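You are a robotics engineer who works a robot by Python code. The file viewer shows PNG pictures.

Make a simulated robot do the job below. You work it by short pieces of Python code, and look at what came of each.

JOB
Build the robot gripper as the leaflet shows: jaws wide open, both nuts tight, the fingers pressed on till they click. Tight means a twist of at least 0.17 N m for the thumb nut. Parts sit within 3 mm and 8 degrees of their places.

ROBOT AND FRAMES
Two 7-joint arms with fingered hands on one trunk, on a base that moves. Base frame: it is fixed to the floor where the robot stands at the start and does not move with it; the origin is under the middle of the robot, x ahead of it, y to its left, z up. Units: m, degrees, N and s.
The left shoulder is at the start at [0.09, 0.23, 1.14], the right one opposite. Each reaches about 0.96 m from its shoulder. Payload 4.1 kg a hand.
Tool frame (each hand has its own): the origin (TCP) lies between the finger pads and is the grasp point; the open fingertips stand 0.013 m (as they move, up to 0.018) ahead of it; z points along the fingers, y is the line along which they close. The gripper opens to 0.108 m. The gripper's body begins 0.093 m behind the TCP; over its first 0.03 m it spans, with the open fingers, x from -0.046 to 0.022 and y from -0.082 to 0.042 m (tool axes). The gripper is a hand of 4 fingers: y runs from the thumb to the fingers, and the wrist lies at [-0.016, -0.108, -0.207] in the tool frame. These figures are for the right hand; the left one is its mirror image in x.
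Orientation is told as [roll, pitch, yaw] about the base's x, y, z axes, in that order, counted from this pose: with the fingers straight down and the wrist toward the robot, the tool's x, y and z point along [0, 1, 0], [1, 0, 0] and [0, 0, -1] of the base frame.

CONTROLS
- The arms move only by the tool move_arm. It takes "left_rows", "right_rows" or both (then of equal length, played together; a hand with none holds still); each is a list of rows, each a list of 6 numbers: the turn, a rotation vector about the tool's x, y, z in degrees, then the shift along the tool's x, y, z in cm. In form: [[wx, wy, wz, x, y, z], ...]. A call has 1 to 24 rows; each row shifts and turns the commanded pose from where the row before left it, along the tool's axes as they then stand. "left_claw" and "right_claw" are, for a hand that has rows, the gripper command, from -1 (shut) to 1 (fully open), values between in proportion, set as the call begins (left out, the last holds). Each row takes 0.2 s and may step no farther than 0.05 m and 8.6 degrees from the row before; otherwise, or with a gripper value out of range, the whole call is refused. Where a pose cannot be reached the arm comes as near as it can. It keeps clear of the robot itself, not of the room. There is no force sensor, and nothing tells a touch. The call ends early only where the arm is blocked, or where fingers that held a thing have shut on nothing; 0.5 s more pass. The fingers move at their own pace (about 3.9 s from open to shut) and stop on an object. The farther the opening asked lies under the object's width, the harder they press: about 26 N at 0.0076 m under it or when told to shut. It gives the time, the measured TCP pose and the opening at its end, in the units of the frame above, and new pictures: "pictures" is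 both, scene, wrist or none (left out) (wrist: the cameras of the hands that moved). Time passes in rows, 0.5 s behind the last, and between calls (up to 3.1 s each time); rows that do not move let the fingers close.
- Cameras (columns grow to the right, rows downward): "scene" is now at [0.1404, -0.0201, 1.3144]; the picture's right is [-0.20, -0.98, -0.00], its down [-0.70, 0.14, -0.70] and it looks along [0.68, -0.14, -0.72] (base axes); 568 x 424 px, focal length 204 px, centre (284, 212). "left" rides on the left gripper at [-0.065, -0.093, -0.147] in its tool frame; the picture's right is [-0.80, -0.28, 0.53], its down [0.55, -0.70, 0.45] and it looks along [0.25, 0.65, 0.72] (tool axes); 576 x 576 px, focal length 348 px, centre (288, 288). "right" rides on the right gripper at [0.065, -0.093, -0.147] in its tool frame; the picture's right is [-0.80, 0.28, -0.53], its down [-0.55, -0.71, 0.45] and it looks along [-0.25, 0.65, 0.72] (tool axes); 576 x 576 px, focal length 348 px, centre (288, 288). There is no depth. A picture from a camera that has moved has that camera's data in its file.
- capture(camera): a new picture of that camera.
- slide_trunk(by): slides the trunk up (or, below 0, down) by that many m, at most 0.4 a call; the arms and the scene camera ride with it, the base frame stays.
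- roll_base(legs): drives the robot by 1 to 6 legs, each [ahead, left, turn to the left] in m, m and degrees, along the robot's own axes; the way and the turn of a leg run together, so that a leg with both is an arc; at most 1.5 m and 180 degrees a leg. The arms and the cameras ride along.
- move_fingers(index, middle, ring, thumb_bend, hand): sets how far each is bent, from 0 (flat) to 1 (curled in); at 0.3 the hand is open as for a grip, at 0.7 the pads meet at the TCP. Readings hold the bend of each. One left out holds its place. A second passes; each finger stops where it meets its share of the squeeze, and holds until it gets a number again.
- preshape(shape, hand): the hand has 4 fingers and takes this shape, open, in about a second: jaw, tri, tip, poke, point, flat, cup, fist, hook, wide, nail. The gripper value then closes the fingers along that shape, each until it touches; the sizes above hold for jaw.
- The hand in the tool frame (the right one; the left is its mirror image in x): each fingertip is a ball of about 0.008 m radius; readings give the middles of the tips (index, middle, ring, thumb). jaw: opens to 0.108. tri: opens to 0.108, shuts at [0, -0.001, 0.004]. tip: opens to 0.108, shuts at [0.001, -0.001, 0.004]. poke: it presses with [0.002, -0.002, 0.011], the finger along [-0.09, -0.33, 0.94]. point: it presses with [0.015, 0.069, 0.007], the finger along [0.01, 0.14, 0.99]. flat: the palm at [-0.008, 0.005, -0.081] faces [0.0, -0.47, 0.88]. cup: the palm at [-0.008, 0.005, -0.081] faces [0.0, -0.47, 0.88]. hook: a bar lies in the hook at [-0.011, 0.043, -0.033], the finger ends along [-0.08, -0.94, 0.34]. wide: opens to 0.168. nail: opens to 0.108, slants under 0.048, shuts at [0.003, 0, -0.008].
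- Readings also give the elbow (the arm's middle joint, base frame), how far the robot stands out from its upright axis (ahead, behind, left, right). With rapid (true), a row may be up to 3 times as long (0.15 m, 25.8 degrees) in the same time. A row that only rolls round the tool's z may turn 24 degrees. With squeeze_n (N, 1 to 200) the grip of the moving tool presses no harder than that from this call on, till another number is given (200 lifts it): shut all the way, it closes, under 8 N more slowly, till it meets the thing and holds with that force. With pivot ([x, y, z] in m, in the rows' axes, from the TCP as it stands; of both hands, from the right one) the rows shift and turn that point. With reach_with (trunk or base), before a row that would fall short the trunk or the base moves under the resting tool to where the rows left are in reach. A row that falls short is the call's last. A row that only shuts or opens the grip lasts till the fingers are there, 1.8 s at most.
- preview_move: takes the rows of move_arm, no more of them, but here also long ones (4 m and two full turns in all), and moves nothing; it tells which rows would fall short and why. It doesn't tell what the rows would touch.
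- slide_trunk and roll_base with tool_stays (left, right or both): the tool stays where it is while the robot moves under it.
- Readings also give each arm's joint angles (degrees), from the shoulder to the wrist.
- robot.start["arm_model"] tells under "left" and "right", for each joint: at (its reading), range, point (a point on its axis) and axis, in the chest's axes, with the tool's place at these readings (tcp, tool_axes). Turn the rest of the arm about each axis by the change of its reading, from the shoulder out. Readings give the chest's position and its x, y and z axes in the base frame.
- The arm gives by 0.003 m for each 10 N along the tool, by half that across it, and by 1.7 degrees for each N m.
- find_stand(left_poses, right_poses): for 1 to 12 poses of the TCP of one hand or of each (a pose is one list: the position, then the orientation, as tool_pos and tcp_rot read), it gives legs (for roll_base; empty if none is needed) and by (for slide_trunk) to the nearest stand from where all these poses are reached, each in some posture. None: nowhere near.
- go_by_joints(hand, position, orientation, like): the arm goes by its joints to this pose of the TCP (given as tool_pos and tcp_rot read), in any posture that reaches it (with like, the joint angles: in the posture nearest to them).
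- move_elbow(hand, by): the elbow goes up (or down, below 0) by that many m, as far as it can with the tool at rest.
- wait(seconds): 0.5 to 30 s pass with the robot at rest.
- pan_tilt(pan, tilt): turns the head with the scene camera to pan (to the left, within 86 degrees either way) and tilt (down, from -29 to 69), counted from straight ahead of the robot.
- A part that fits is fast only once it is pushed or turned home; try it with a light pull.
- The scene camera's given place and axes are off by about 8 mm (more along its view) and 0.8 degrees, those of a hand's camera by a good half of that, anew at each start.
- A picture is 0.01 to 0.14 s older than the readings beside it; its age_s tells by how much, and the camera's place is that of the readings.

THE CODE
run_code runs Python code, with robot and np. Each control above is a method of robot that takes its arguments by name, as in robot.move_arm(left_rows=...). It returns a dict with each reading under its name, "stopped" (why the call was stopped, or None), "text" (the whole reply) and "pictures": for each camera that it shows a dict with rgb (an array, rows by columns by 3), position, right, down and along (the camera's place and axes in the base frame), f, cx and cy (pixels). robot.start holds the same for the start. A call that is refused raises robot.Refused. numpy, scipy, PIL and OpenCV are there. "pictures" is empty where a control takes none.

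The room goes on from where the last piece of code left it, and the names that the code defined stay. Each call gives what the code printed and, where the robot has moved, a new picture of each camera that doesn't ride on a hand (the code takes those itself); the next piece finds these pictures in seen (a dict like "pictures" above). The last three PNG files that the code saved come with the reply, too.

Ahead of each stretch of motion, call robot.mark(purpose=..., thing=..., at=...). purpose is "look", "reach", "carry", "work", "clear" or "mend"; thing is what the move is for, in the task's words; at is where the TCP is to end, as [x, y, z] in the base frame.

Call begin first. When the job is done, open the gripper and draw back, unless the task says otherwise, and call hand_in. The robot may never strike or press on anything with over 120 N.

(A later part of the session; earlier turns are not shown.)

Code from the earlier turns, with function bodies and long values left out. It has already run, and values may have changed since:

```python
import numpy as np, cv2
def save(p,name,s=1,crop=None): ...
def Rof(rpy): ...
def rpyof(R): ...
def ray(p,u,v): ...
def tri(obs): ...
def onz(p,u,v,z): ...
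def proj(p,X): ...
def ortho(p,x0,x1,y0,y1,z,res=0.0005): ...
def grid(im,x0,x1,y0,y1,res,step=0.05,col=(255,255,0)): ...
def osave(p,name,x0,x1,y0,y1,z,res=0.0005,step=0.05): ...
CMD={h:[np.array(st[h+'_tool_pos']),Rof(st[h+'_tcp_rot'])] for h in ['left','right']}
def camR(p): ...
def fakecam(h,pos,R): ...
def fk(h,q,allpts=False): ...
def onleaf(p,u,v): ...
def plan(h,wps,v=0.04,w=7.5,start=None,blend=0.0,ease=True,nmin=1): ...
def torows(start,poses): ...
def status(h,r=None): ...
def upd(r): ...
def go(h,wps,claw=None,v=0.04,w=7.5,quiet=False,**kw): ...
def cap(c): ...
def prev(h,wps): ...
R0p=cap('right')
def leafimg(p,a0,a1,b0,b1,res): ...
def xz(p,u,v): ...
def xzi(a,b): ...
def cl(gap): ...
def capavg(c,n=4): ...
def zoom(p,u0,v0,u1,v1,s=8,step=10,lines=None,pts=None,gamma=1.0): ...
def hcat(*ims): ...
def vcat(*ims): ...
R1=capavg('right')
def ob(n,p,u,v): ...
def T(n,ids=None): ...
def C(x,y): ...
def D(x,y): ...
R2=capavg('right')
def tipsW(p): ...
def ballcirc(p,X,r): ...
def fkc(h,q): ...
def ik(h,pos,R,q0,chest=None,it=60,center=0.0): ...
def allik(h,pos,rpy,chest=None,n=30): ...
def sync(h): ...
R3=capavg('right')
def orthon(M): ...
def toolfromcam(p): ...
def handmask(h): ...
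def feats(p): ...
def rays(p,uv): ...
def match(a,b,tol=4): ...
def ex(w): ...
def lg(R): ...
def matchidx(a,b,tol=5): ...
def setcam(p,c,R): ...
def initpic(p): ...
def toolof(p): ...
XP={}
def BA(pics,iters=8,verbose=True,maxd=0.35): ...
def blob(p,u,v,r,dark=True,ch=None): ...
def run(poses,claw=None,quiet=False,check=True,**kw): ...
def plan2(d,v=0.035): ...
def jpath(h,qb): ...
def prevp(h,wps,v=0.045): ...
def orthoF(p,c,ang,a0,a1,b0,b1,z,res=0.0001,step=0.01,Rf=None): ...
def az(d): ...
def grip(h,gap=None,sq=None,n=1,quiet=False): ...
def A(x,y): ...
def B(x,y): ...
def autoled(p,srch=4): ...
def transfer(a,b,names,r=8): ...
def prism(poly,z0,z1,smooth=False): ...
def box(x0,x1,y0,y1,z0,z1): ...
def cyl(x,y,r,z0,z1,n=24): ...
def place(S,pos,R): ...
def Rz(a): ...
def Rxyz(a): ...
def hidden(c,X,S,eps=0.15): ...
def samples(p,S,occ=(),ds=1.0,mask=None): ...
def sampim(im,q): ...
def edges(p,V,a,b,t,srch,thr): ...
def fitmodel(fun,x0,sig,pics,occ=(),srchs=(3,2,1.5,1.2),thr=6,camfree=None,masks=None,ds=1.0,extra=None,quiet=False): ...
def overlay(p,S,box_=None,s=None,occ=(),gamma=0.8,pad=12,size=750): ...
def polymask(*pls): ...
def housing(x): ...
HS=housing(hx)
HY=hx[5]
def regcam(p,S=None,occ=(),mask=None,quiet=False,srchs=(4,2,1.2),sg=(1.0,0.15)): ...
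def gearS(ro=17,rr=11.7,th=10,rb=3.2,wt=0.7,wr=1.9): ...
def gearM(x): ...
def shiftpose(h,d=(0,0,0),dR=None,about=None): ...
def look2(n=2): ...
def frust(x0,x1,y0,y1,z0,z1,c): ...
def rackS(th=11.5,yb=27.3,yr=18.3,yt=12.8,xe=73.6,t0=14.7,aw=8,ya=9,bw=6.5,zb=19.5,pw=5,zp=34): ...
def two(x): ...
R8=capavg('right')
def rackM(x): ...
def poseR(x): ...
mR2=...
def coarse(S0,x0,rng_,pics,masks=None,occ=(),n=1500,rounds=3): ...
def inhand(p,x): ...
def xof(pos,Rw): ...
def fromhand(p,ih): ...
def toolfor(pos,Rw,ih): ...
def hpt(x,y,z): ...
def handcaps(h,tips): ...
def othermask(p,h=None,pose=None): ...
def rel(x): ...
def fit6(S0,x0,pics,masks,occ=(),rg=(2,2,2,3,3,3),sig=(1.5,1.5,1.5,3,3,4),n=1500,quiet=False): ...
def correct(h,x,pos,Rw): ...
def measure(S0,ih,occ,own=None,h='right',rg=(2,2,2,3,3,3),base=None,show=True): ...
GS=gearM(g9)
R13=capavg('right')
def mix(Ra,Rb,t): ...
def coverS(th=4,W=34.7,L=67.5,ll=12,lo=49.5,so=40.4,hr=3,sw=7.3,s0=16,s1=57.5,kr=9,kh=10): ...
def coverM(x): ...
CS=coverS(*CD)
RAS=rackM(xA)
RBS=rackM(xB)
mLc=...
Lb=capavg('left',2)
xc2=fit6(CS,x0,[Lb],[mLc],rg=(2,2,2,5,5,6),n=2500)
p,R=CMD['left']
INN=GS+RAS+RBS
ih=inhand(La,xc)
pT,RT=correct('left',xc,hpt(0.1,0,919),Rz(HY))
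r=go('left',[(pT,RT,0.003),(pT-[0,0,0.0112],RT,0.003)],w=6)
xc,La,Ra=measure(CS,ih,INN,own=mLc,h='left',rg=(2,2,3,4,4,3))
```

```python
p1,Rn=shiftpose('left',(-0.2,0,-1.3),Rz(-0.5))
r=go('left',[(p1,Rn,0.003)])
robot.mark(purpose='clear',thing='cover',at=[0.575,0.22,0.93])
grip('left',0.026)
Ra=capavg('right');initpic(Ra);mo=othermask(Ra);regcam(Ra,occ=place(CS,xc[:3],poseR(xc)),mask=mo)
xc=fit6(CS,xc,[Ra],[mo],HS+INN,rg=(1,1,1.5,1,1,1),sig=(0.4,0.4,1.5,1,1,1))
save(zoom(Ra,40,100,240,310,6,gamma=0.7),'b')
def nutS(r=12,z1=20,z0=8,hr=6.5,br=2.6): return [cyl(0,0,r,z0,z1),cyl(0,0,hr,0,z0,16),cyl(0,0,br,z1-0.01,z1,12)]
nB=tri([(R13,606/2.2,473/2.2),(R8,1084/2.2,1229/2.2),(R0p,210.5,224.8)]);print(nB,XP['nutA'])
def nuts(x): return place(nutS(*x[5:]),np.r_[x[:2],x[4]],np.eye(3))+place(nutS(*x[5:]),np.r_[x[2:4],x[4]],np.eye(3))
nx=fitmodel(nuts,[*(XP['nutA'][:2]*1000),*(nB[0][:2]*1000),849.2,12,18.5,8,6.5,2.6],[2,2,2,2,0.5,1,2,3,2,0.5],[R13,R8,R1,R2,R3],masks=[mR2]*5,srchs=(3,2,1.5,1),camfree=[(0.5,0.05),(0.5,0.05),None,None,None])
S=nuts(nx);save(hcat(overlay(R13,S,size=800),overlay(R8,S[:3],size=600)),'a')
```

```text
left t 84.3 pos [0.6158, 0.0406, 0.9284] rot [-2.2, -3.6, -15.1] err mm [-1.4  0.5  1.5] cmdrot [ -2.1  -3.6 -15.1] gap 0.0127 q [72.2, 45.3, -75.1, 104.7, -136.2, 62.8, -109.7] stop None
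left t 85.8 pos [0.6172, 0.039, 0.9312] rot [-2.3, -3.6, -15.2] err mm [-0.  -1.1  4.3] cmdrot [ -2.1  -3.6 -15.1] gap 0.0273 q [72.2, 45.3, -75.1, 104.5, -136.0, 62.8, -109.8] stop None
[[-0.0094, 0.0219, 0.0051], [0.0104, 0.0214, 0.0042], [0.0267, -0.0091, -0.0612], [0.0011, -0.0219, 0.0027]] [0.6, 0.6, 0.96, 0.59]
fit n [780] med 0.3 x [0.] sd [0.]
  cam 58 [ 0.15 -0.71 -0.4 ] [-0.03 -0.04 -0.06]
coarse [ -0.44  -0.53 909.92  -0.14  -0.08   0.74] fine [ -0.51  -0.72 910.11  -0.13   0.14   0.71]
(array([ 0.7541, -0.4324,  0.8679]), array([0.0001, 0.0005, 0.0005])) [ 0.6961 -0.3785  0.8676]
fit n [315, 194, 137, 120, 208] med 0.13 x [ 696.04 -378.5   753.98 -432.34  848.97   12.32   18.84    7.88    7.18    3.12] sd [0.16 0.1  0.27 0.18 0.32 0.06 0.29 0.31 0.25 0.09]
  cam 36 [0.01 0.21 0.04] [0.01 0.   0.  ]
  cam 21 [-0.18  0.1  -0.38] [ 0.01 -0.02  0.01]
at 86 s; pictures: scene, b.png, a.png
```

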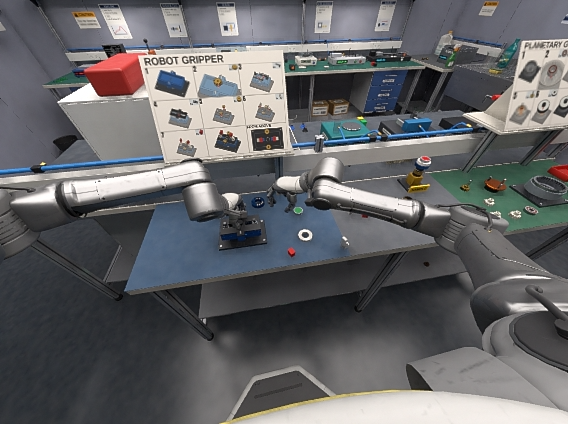

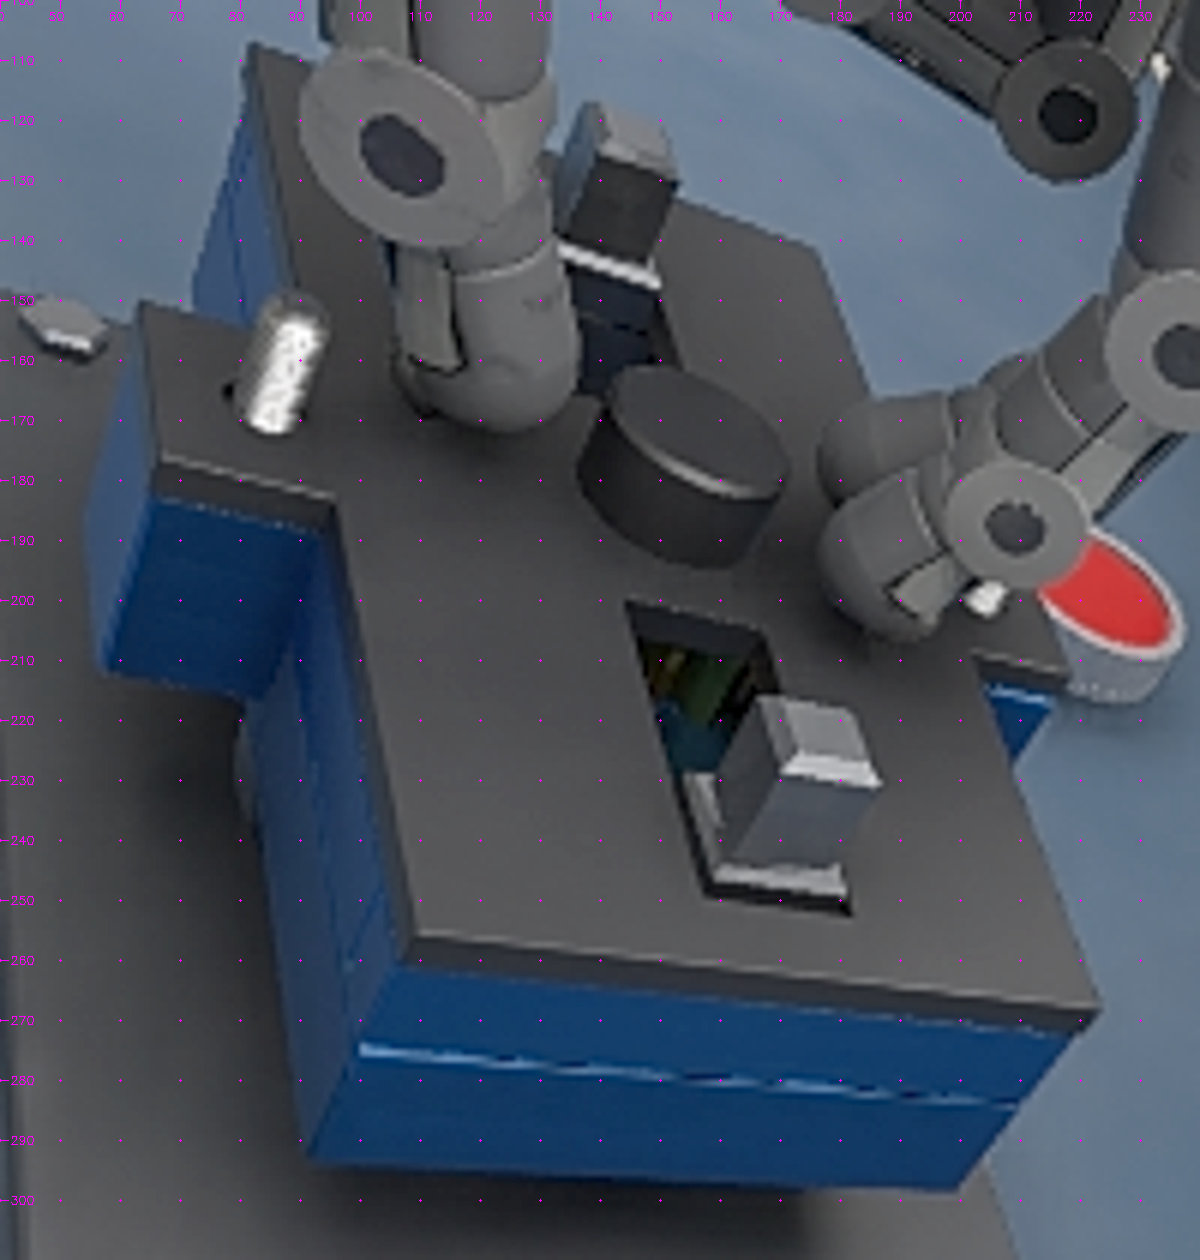

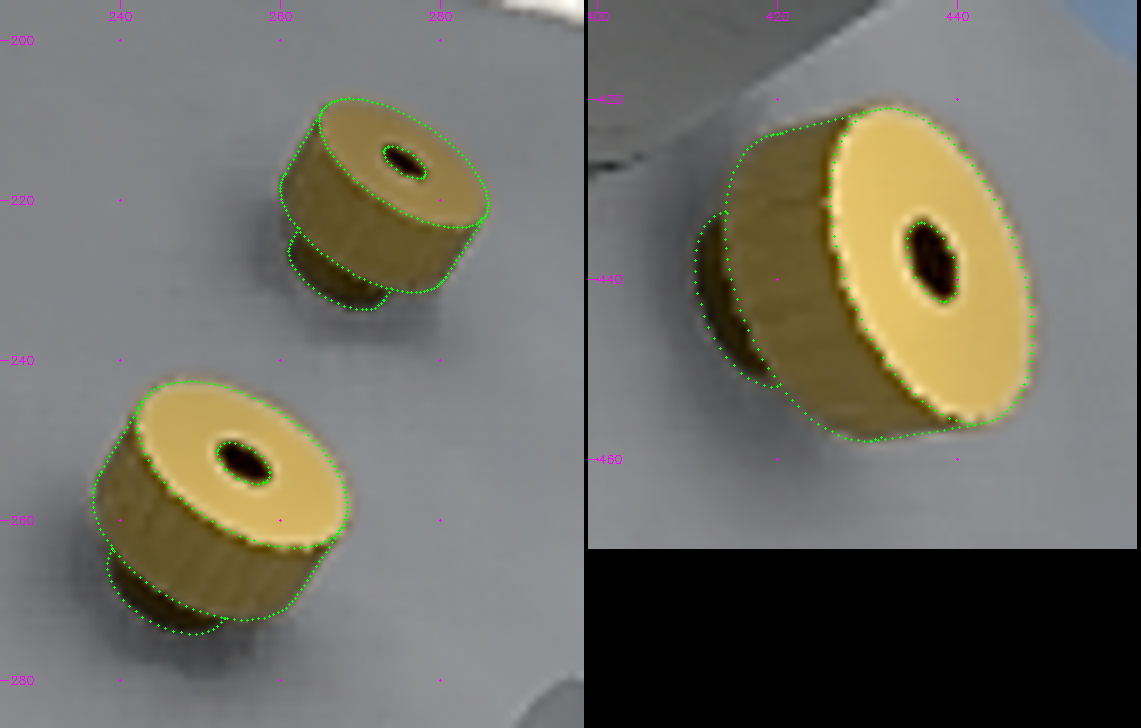

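```python
ND=nx[5:].copy();NS=nutS(*ND);xC=np.r_[hpt(0,-0.2,909.3),0,0,HY+0.7];CVS=place(CS,xC[:3],poseR(xC))
p,R=CMD['left'];Rn=Rof((0,-1,88))
robot.mark(purpose='reach',thing='thumb nut',at=[0.696,-0.3785,0.867])
pl=plan2({'left':[(p+[0,0,0.03],R,0.015),(p+[-0.005,0.07,0.035],(-8,-6,-16)),((0.575,0.22,0.925),(-20,-10,-19))],'right':[((0.675,-0.24,0.955),(0,-6,72)),((0.694,-0.365,0.94),Rn),((0.696,-0.3785,0.892),Rn,0.022)]},v=0.035)
r=run(pl)
R15,L8=look2(4);initpic(R15)
xn=fit6(NS,np.r_[nx[:2],849.1,0,0,0],[R15],[mR2],rg=(3,3,0,0,0,0),sig=(2,2,0.5,0,0,0));print(xn,toolof(R15)[0])
regcam(L8,occ=CVS);xc=fit6(CS,xC,[L8],[None],HS+INN,rg=(1,1,1.5,1,1,1),sig=(0.4,0.4,1.5,1,1,1))
save(R15,'a',2.2);save(hcat(zoom(L8,330,140,576,330,5,gamma=0.7),overlay(R15,place(NS,xn[:3],np.eye(3)),size=400)),'b')
```

```text
left t 89.1 pos [0.5753, 0.2216, 0.9246] rot [-20.1, -10.2, -19.0] err mm [ 0.3  1.6 -0.4] cmdrot [-20. -10. -19.] gap 0.0274 q [61.3, 77.5, -84.1, 106.9, -110.9, 13.1, -137.9] stop None
right t 89.1 pos [0.6952, -0.3786, 0.8916] rot [0.2, -0.9, 87.9] err mm [-0.8 -0.1 -0.4] cmdrot [-0. -1. 88.] gap 0.0376 q [55.1, 53.1, -47.2, 59.8, 110.1, -79.7, -79.4] stop None
coarse [  92.38 -416.13  849.1     0.      0.      1.86] fine [  92.3  -416.14  849.11    0.      0.      1.86]
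[ 696.0915 -378.0208  849.106     0.        0.        0.    ] [ 0.6951 -0.3786  0.8923]
fit n [819] med 0.27 x [0.] sd [0.]
  cam 60 [-0.29  0.04 -0.05] [-0.17 -0.    0.17]
coarse [ -0.8   -0.07 909.83   0.14  -0.1    0.57] fine [ -0.82   0.05 909.97  -0.01  -0.1    0.36]
at 89 s; pictures: scene, a.png, b.png
```

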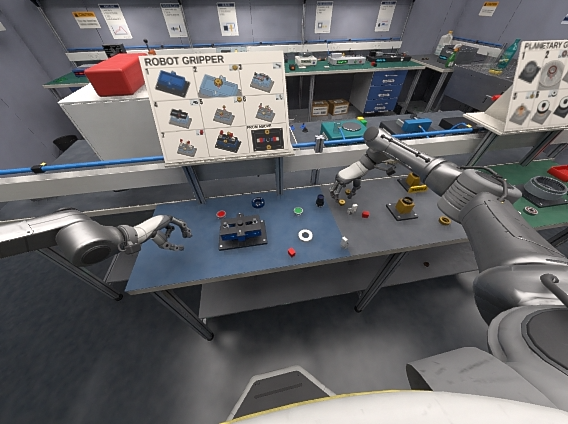

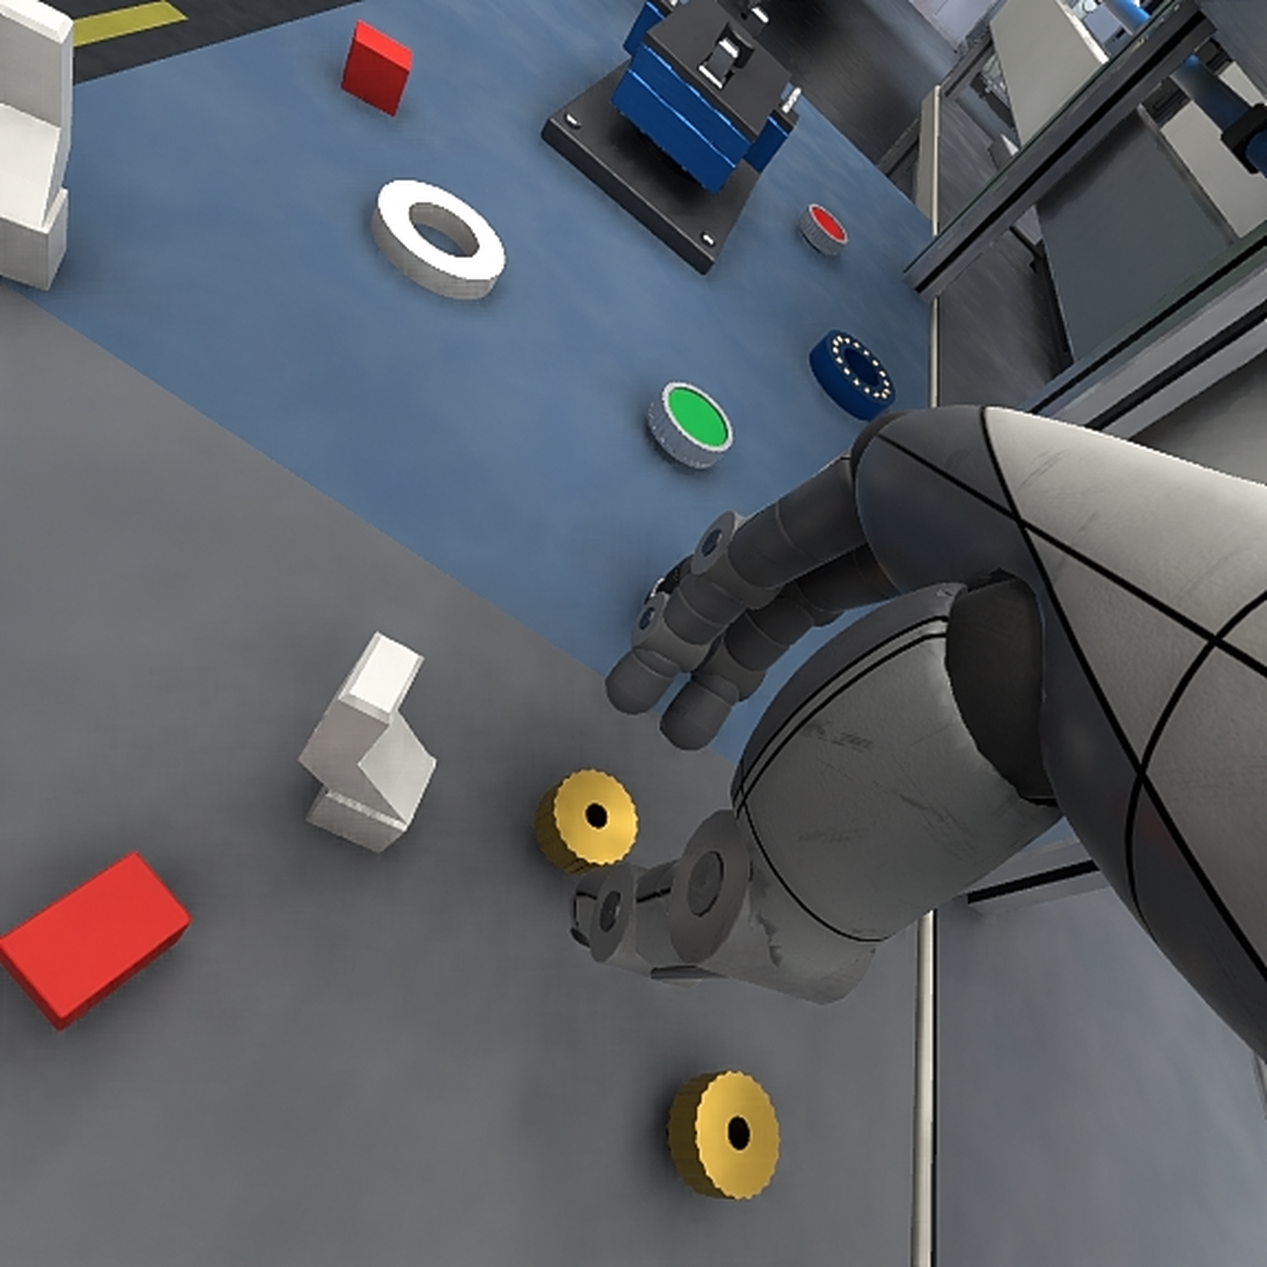

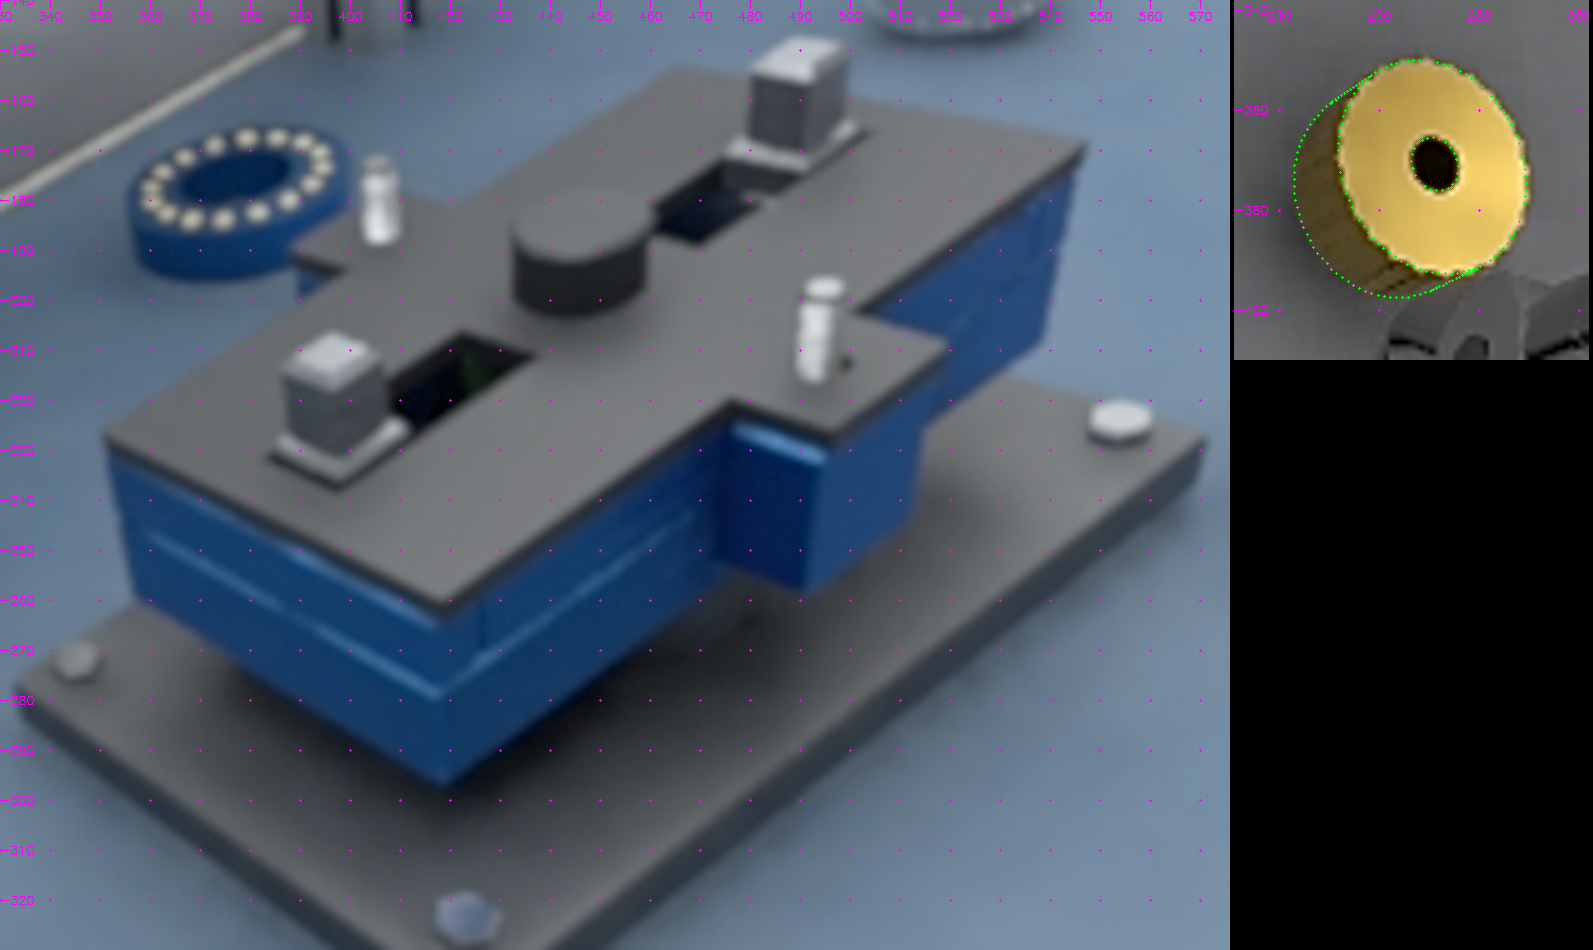

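```python
p1,Rn=shiftpose('right',(1.0,0.6,-25.2))
r=go('right',[(p1,Rn,0.011)],claw=cl(0.032))
r=grip('right',sq=12)
Ra=capavg('right',3);initpic(Ra)
mRn=polymask([(576,215),(445,182),(385,190),(310,255),(275,300),(264,330),(274,346),(296,341),(312,358),(310,372),(270,370),(262,400),(285,420),(320,432),(378,442),(395,410),(480,380),(576,500)])
xn1=fit6(NS,xn,[Ra],[mRn],rg=(2,2,0.3,2,2,0),sig=(2,2,0.5,2,2,0));print(xn1,toolof(Ra)[0]);ih=inhand(Ra,xn1);print(ih[0])
save(overlay(Ra,place(NS,xn1[:3],poseR(xn1)),size=800,pad=30),'a')
SF=hpt(40.4,0,926.4);SN=hpt(-40.4,0,926.4);print(SF,SN)
for s,y0 in [(SF,88),(SN,150)]:
    q=s/1000+[0,0,0.015]
    prev('right',[((0.68,-0.3,0.97),(0,0,88)),(q,(0,0,y0))]+[(q,(0,0,y)) for y in range(y0-20,-100,-20)])
```

```text
right t 90.3 pos [0.6962, -0.3797, 0.8665] rot [0.2, -0.9, 87.9] err mm [-0.8 -1.8 -0.3] cmdrot [-0. -1. 88.] gap 0.0309 q [54.3, 50.7, -47.1, 56.1, 109.1, -79.2, -82.2] stop None
right t 91.8 pos [0.6961, -0.3797, 0.8667] rot [0.2, -0.9, 87.9] err mm [-0.9 -1.8 -0.1] cmdrot [-0. -1. 88.] gap 0.0133 q [54.3, 50.7, -47.1, 56.1, 109.1, -79.2, -82.1] stop None
[[0.01, 0.0145, 0.0049], [-0.0091, 0.0139, 0.0038], [-0.027, -0.0086, -0.0648], [-0.0005, -0.0183, 0.0037]] [0.64, 0.65, 0.99, 0.64]
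coarse [  92.21 -416.81  849.2     0.6    -0.64    1.86] fine [  92.13 -416.65  849.21    0.82   -0.19    1.86]
[ 695.9078 -378.5279  849.2118    0.8189   -0.1938    0.    ] [ 0.6961 -0.3789  0.8669]
[ 0.1039  0.0976 17.6489]
[657.7629  39.5842 926.4   ] [577.0057  42.2132 926.4   ]
every row is in reach
right fingertips at the last pose, as now bent (base frame): [[0.667, 0.025, 0.936], [0.648, 0.026, 0.937], [0.631, 0.048, 1.007], [0.657, 0.057, 0.937]]
right hand would fall short: row 14 (row 14: joint 6, 7 at its end (1 is at the shoulder); short by 0.001 m and 12.0 degrees; another posture of the arm reaches the last pose; with reach_with the robot looks for a place from which the rows are in reach)
right fingertips at the last pose, as now bent (base frame): [[0.586, 0.028, 0.936], [0.567, 0.028, 0.937], [0.55, 0.05, 1.007], [0.575, 0.06, 0.937]]
at 92 s; pictures: scene, a.png
```

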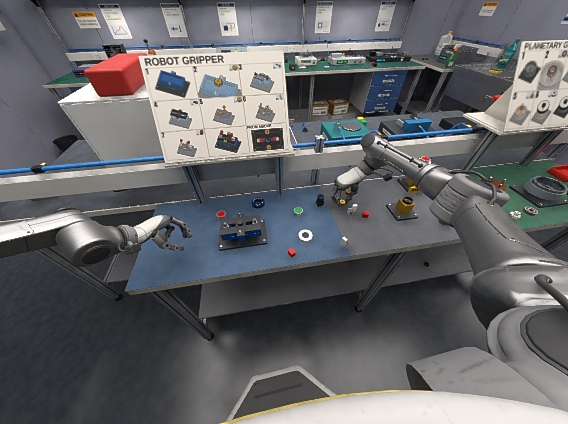

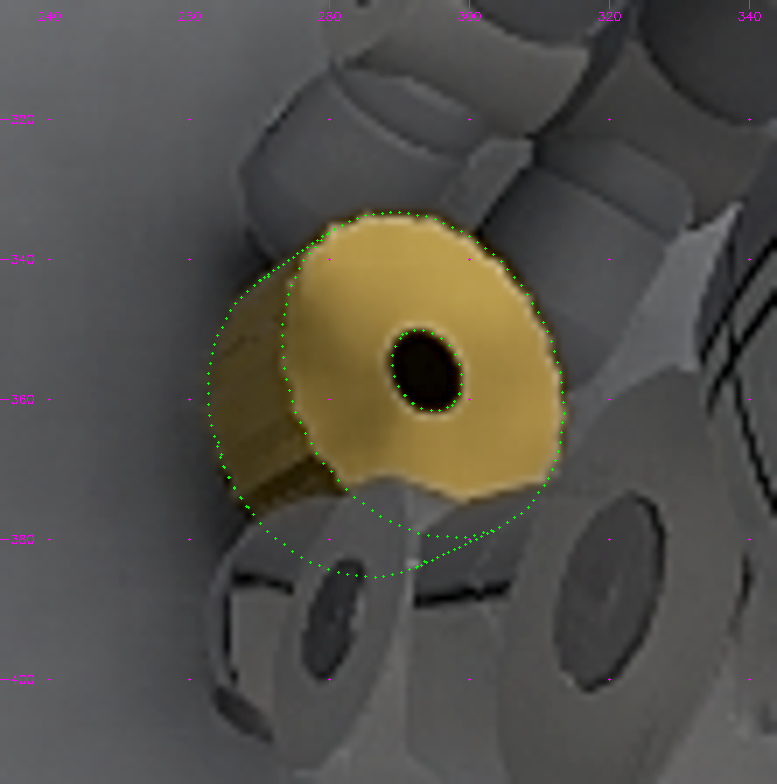

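```python
robot.mark(purpose='carry',thing='thumb nut',at=[0.6578,0.0396,0.941])
p,R=CMD['right'];RT=Rof((0,0,86));pT=SF/1000+[0,0,0.0176+0.005]
r=go('right',[(p+[0,0,0.02],R,0.012),(p+[-0.005,0.015,0.06],R),((0.655,-0.28,0.965),RT),(pT+[-0.002,-0.02,0.015],RT),(pT,RT,0.014)],v=0.04);print(r['right_fingertips'])
BASE=HS[:9]+CVS+RAS[2:5]+RBS[2:5]
xC=np.r_[hpt(-0.4,-0.3,909.8),0,0,HY+0.6];CVS=place(CS,xC[:3],poseR(xC));BASE=HS[:9]+CVS+RAS[2:5]+RBS[2:5]
xn,Ra,La=measure(NS,ih,[],own=mRn,rg=(2,2,2,4,4,0),base=BASE)
save(hcat(overlay(Ra,BASE,size=900),zoom(La,330,110,520,300,5,gamma=0.7)),'b')
```

```text
right t 96.3 pos [0.6568, 0.0397, 0.9497] rot [0.0, -0.1, 86.1] err mm [-1.   0.1  0.7] cmdrot [ 0.  0. 86.] gap 0.013 q [67.2, 31.6, -61.8, 89.6, 86.4, -59.6, -22.2] stop None
[[0.01, 0.0145, 0.0049], [-0.0102, 0.0135, 0.004], [-0.0271, -0.0038, -0.071], [-0.0006, -0.0187, 0.0023]]
expected [ 39.27   0.07 931.75  -0.08  -0.48  -0.1 ]
rigid    [ 39.54  -0.19 931.02   0.01  -0.46  -0.26]
coarse [ 40.57  -0.4  930.66  -1.5   -3.78  -0.26] fine [ 40.34   0.05 930.51  -0.61  -2.87  -0.82]
coarse [ 40.57  -0.06 930.46  -0.84  -3.49  -0.82] fine [ 40.35   0.27 930.5    0.11  -2.77  -1.28]
at 96 s; pictures: scene, a.png, b.png
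```

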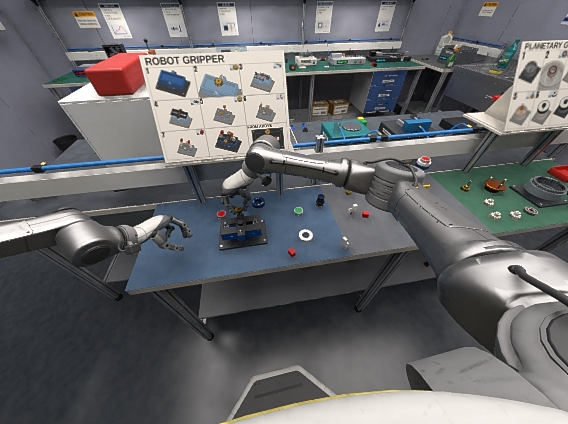

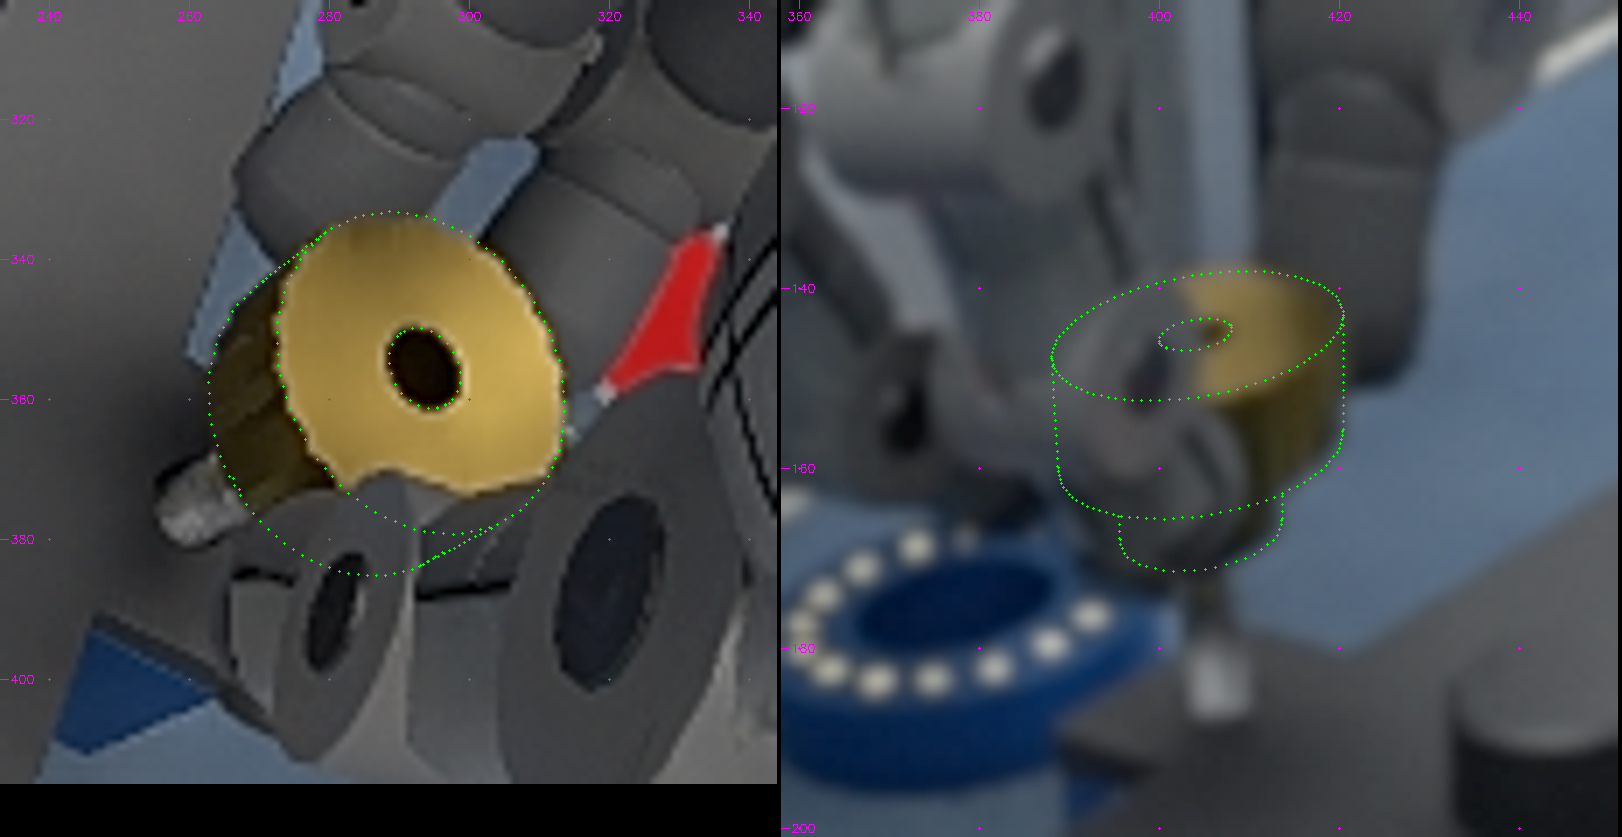

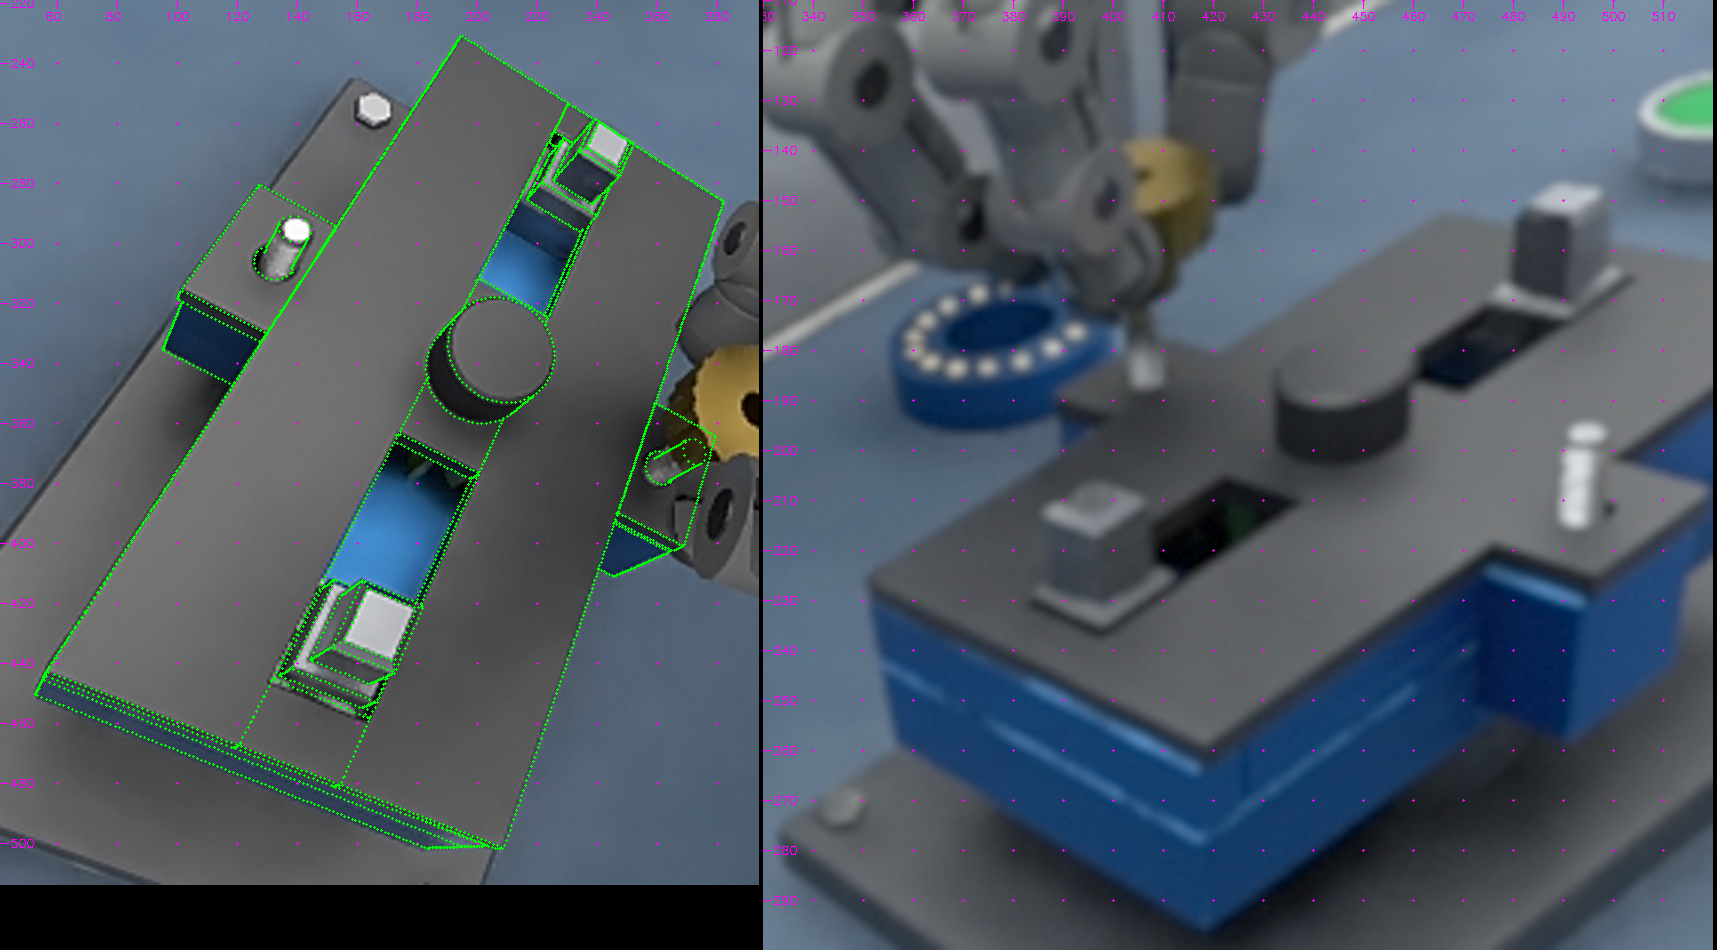

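```python
ih=inhand(Ra,np.r_[xn[:3]+[-0.3,-0.2,0.2],0,-1.5,0])
p1,Rn=shiftpose('right',(0.6,0,-7))
r=go('right',[(p1,Rn,0.0025)]);print(r['right_fingertips'])
xn,Ra,La=measure(NS,ih,[],own=mRn,rg=(2,2,3,4,4,0),base=BASE)
```

```text
right t 97.6 pos [0.6581, 0.0394, 0.942] rot [0.1, -0.1, 86.1] err mm [-0.3 -0.2  0. ] cmdrot [ 0.  0. 86.] gap 0.0125 q [66.8, 31.2, -62.0, 89.0, 86.2, -59.3, -22.8] stop None
[[0.01, 0.0145, 0.0049], [-0.0086, 0.0141, 0.0039], [-0.0271, -0.0038, -0.071], [-0.0006, -0.0187, 0.0023]]
expected [ 41.11  -0.2  923.77  -0.1   -1.42   2.03]
rigid    [ 40.83  -0.27 923.43  -0.08  -1.4    1.88]
coarse [ 40.95  -0.41 923.38  -0.82  -2.83   1.88] fine [ 40.71  -0.08 923.33  -0.    -1.9    1.32]
coarse [ 40.96  -0.52 923.37  -1.2   -2.78   1.32] fine [ 40.71  -0.12 923.35  -0.1   -1.94   0.87]
at 98 s; pictures: scene, a.png
```

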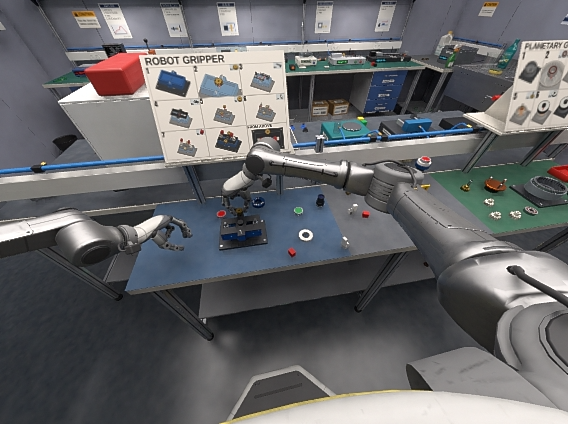

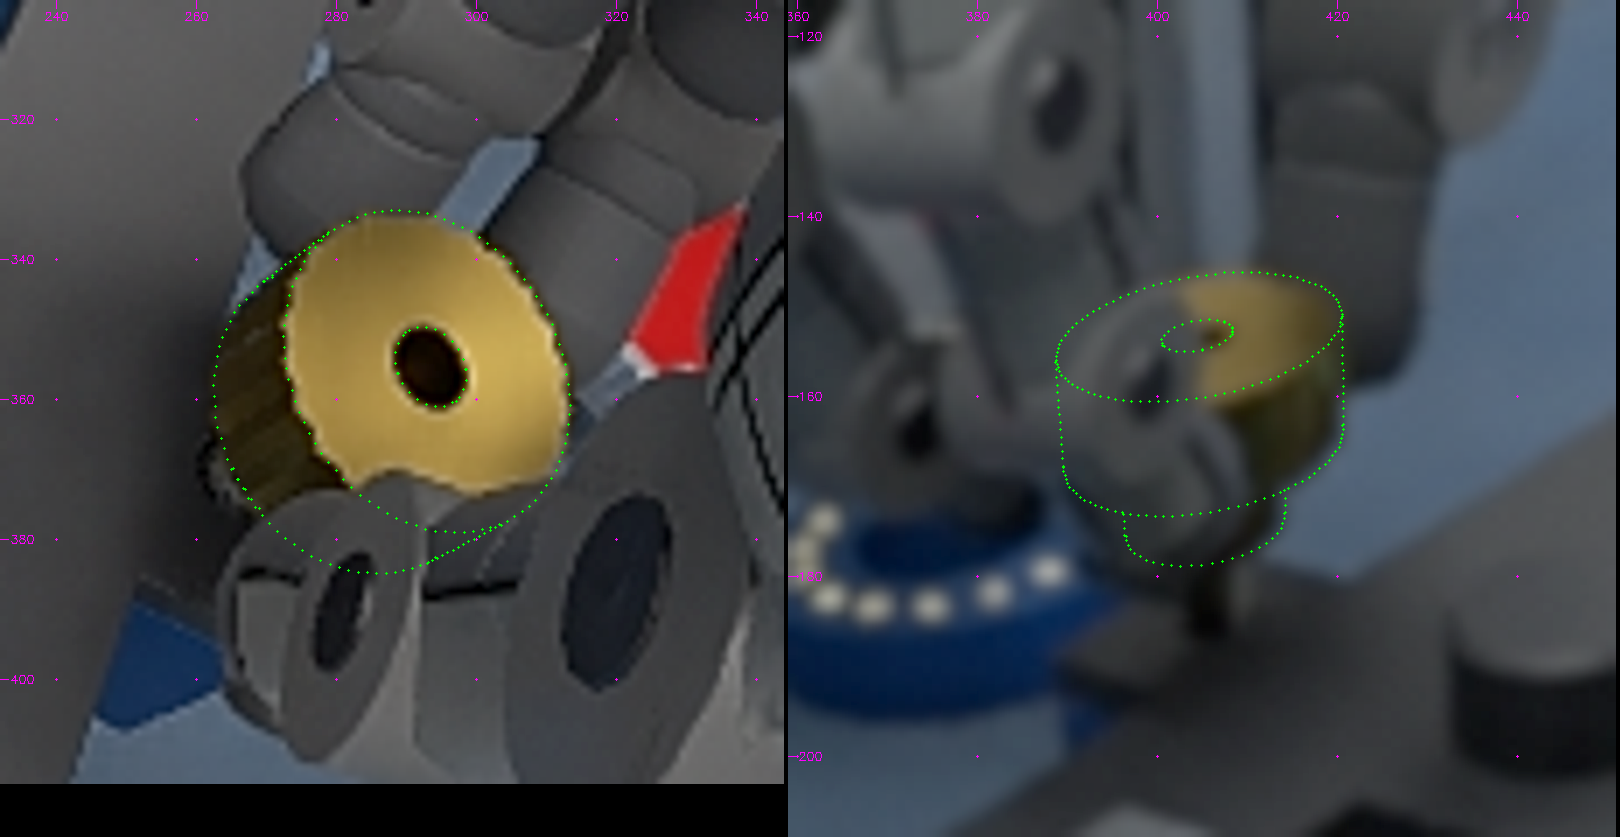

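```python
ih=inhand(Ra,xn)
p1,Rn=shiftpose('right',(-0.1,0,-4.5))
r=go('right',[(p1,Rn,0.0023)]);print(r['right_fingertips'])
xn,Ra,La=measure(NS,ih,[],own=mRn,rg=(2,2,3,4,4,0),base=BASE)
```

```text
right t 98.5 pos [0.6563, 0.0379, 0.9383] rot [0.1, -0.2, 86.1] err mm [-2.  -1.7  0.8] cmdrot [ 0.  0. 86.] gap 0.0125 q [66.4, 31.0, -62.1, 88.7, 86.0, -59.0, -23.1] stop None
[[0.01, 0.0145, 0.0049], [-0.0086, 0.0141, 0.0039], [-0.0271, -0.0038, -0.071], [-0.0006, -0.0187, 0.0023]]
expected [ 39.52  -0.55 919.9   -0.04  -1.96   1.03]
rigid    [ 40.5   -0.45 919.51  -0.12  -1.97   0.86]
coarse [ 40.82  -0.13 918.43   0.13  -1.63   0.86] fine [ 40.63  -0.17 918.18  -0.18  -0.69   0.4 ]
coarse [ 41.06  -0.62 918.3   -1.47  -2.     0.4 ] fine [ 40.75  -0.49 918.09  -1.04  -0.8   -0.39]
at 98 s; pictures: scene, a.png
```

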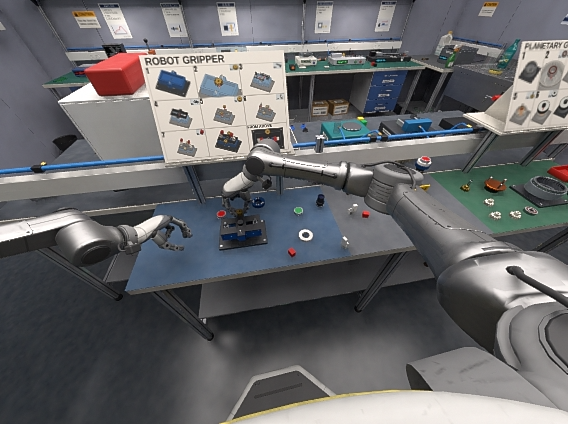

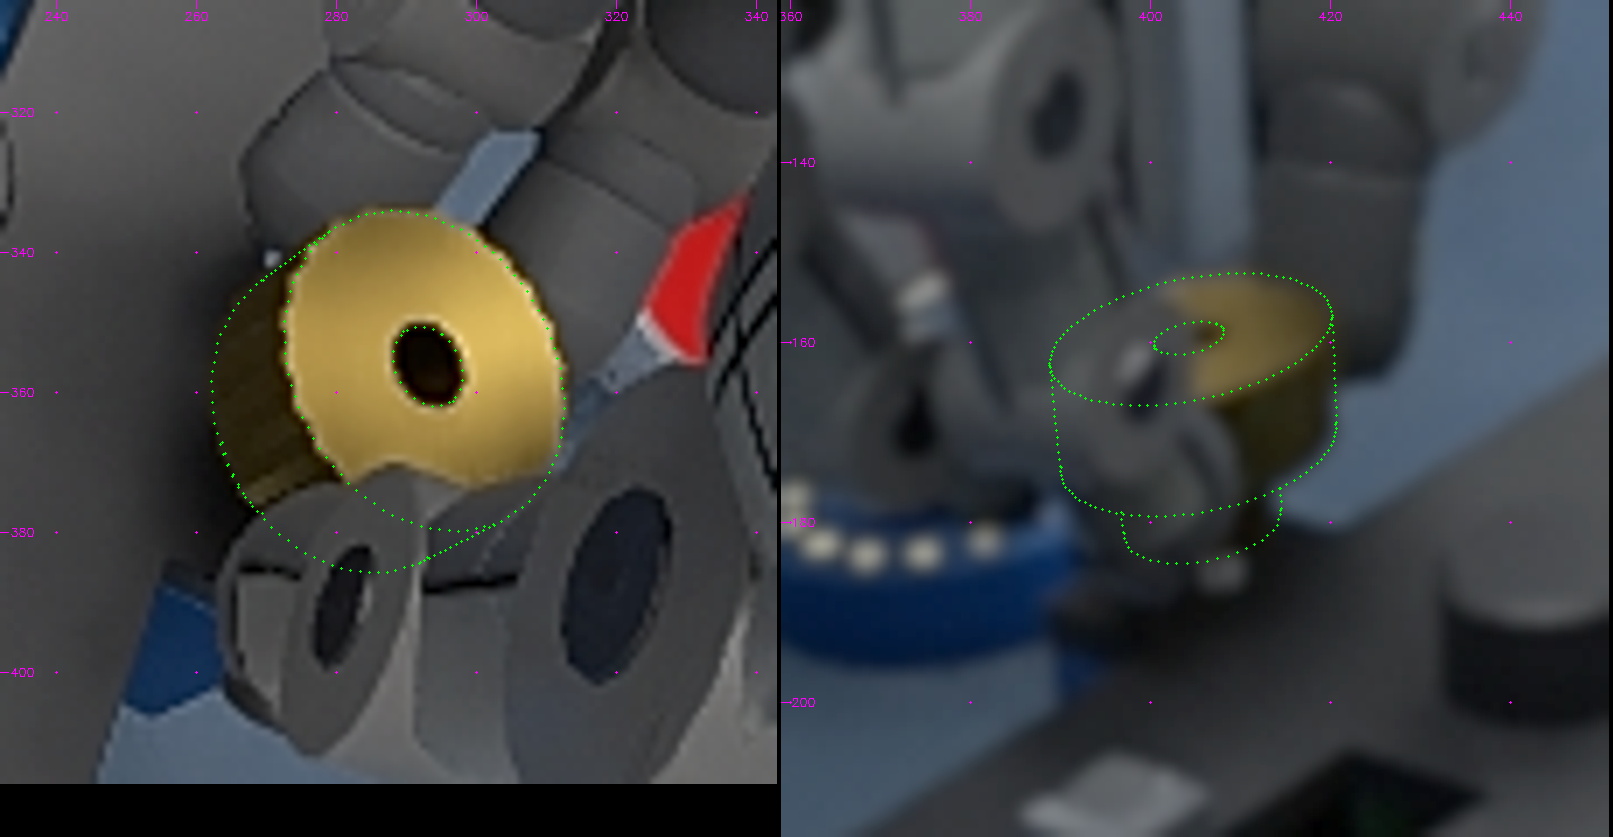

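```python
def turn(h,deg,dz=0,step=15,claw=None,**kw):
    p,R=CMD[h];n=int(np.ceil(abs(deg)/step))
    if n>=3: n+=1;wt=np.ones(n);wt[0]=wt[-1]=0.5
    else: wt=np.ones(n)
    s=np.cumsum(wt)/wt.sum()
    return run({h:[(p+[0,0,dz/1000*t],Rz(deg*t)@R) for t in s]},{h:claw},**kw)
def measnut(S0pos,z0,own=None,occ=(),show=True):
    Ra,La=look2(2);own=mRn if own is None else own
    for p in (Ra,La): initpic(p)
    mo=othermask(La);x=np.r_[S0pos[:2],z0,0,0,0];S=place(NS,x[:3],np.eye(3))
    regcam(Ra,S=BASE,occ=S+list(occ),mask=own,quiet=True);regcam(La,S=BASE,occ=S+list(occ),mask=mo,quiet=True)
    x=fit6(NS,x,[Ra,La],[own,mo],BASE,rg=(0.5,0.5,3,0,0,0),sig=(0.4,0.4,2,0.3,0.3,0),n=400)
    print('in hand',inhand(Ra,x)[0].round(2))
    S=place(NS,x[:3],poseR(x))
    if show: save(hcat(overlay(Ra,S,size=750,pad=30),overlay(La,S,size=750,pad=30)),'a')
    return x,Ra,La
robot.mark(purpose='work',thing='thumb nut',at=[0.6578,0.0396,0.933])
try: r=turn('right',-150,-1.0)
except robot.Refused as e:
    print(e);r=turn('right',-150,0)
print(r['right_fingertips'])
xn,Ra,La=measnut(SF,917.3)
```

```text
right t 101.2 pos [0.6569, 0.039, 0.9363] rot [0.4, -0.1, -64.2] err mm [-1.4 -0.6 -0.2] cmdrot [  0.   0. -64.] gap 0.0138 q [74.5, 10.3, -75.1, 79.4, 51.4, -116.2, 142.3] stop None
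[[0.0098, 0.0133, 0.0057], [-0.0086, 0.0141, 0.0039], [-0.0271, -0.0038, -0.071], [-0.0009, -0.019, 0.003]]
coarse [ 39.82   0.59 918.47   0.     0.     1.86] fine [ 39.69   0.57 918.55   0.01  -0.03   1.86]
in hand [-0.22 -1.68 16.18]
at 101 s; pictures: scene, a.png
```

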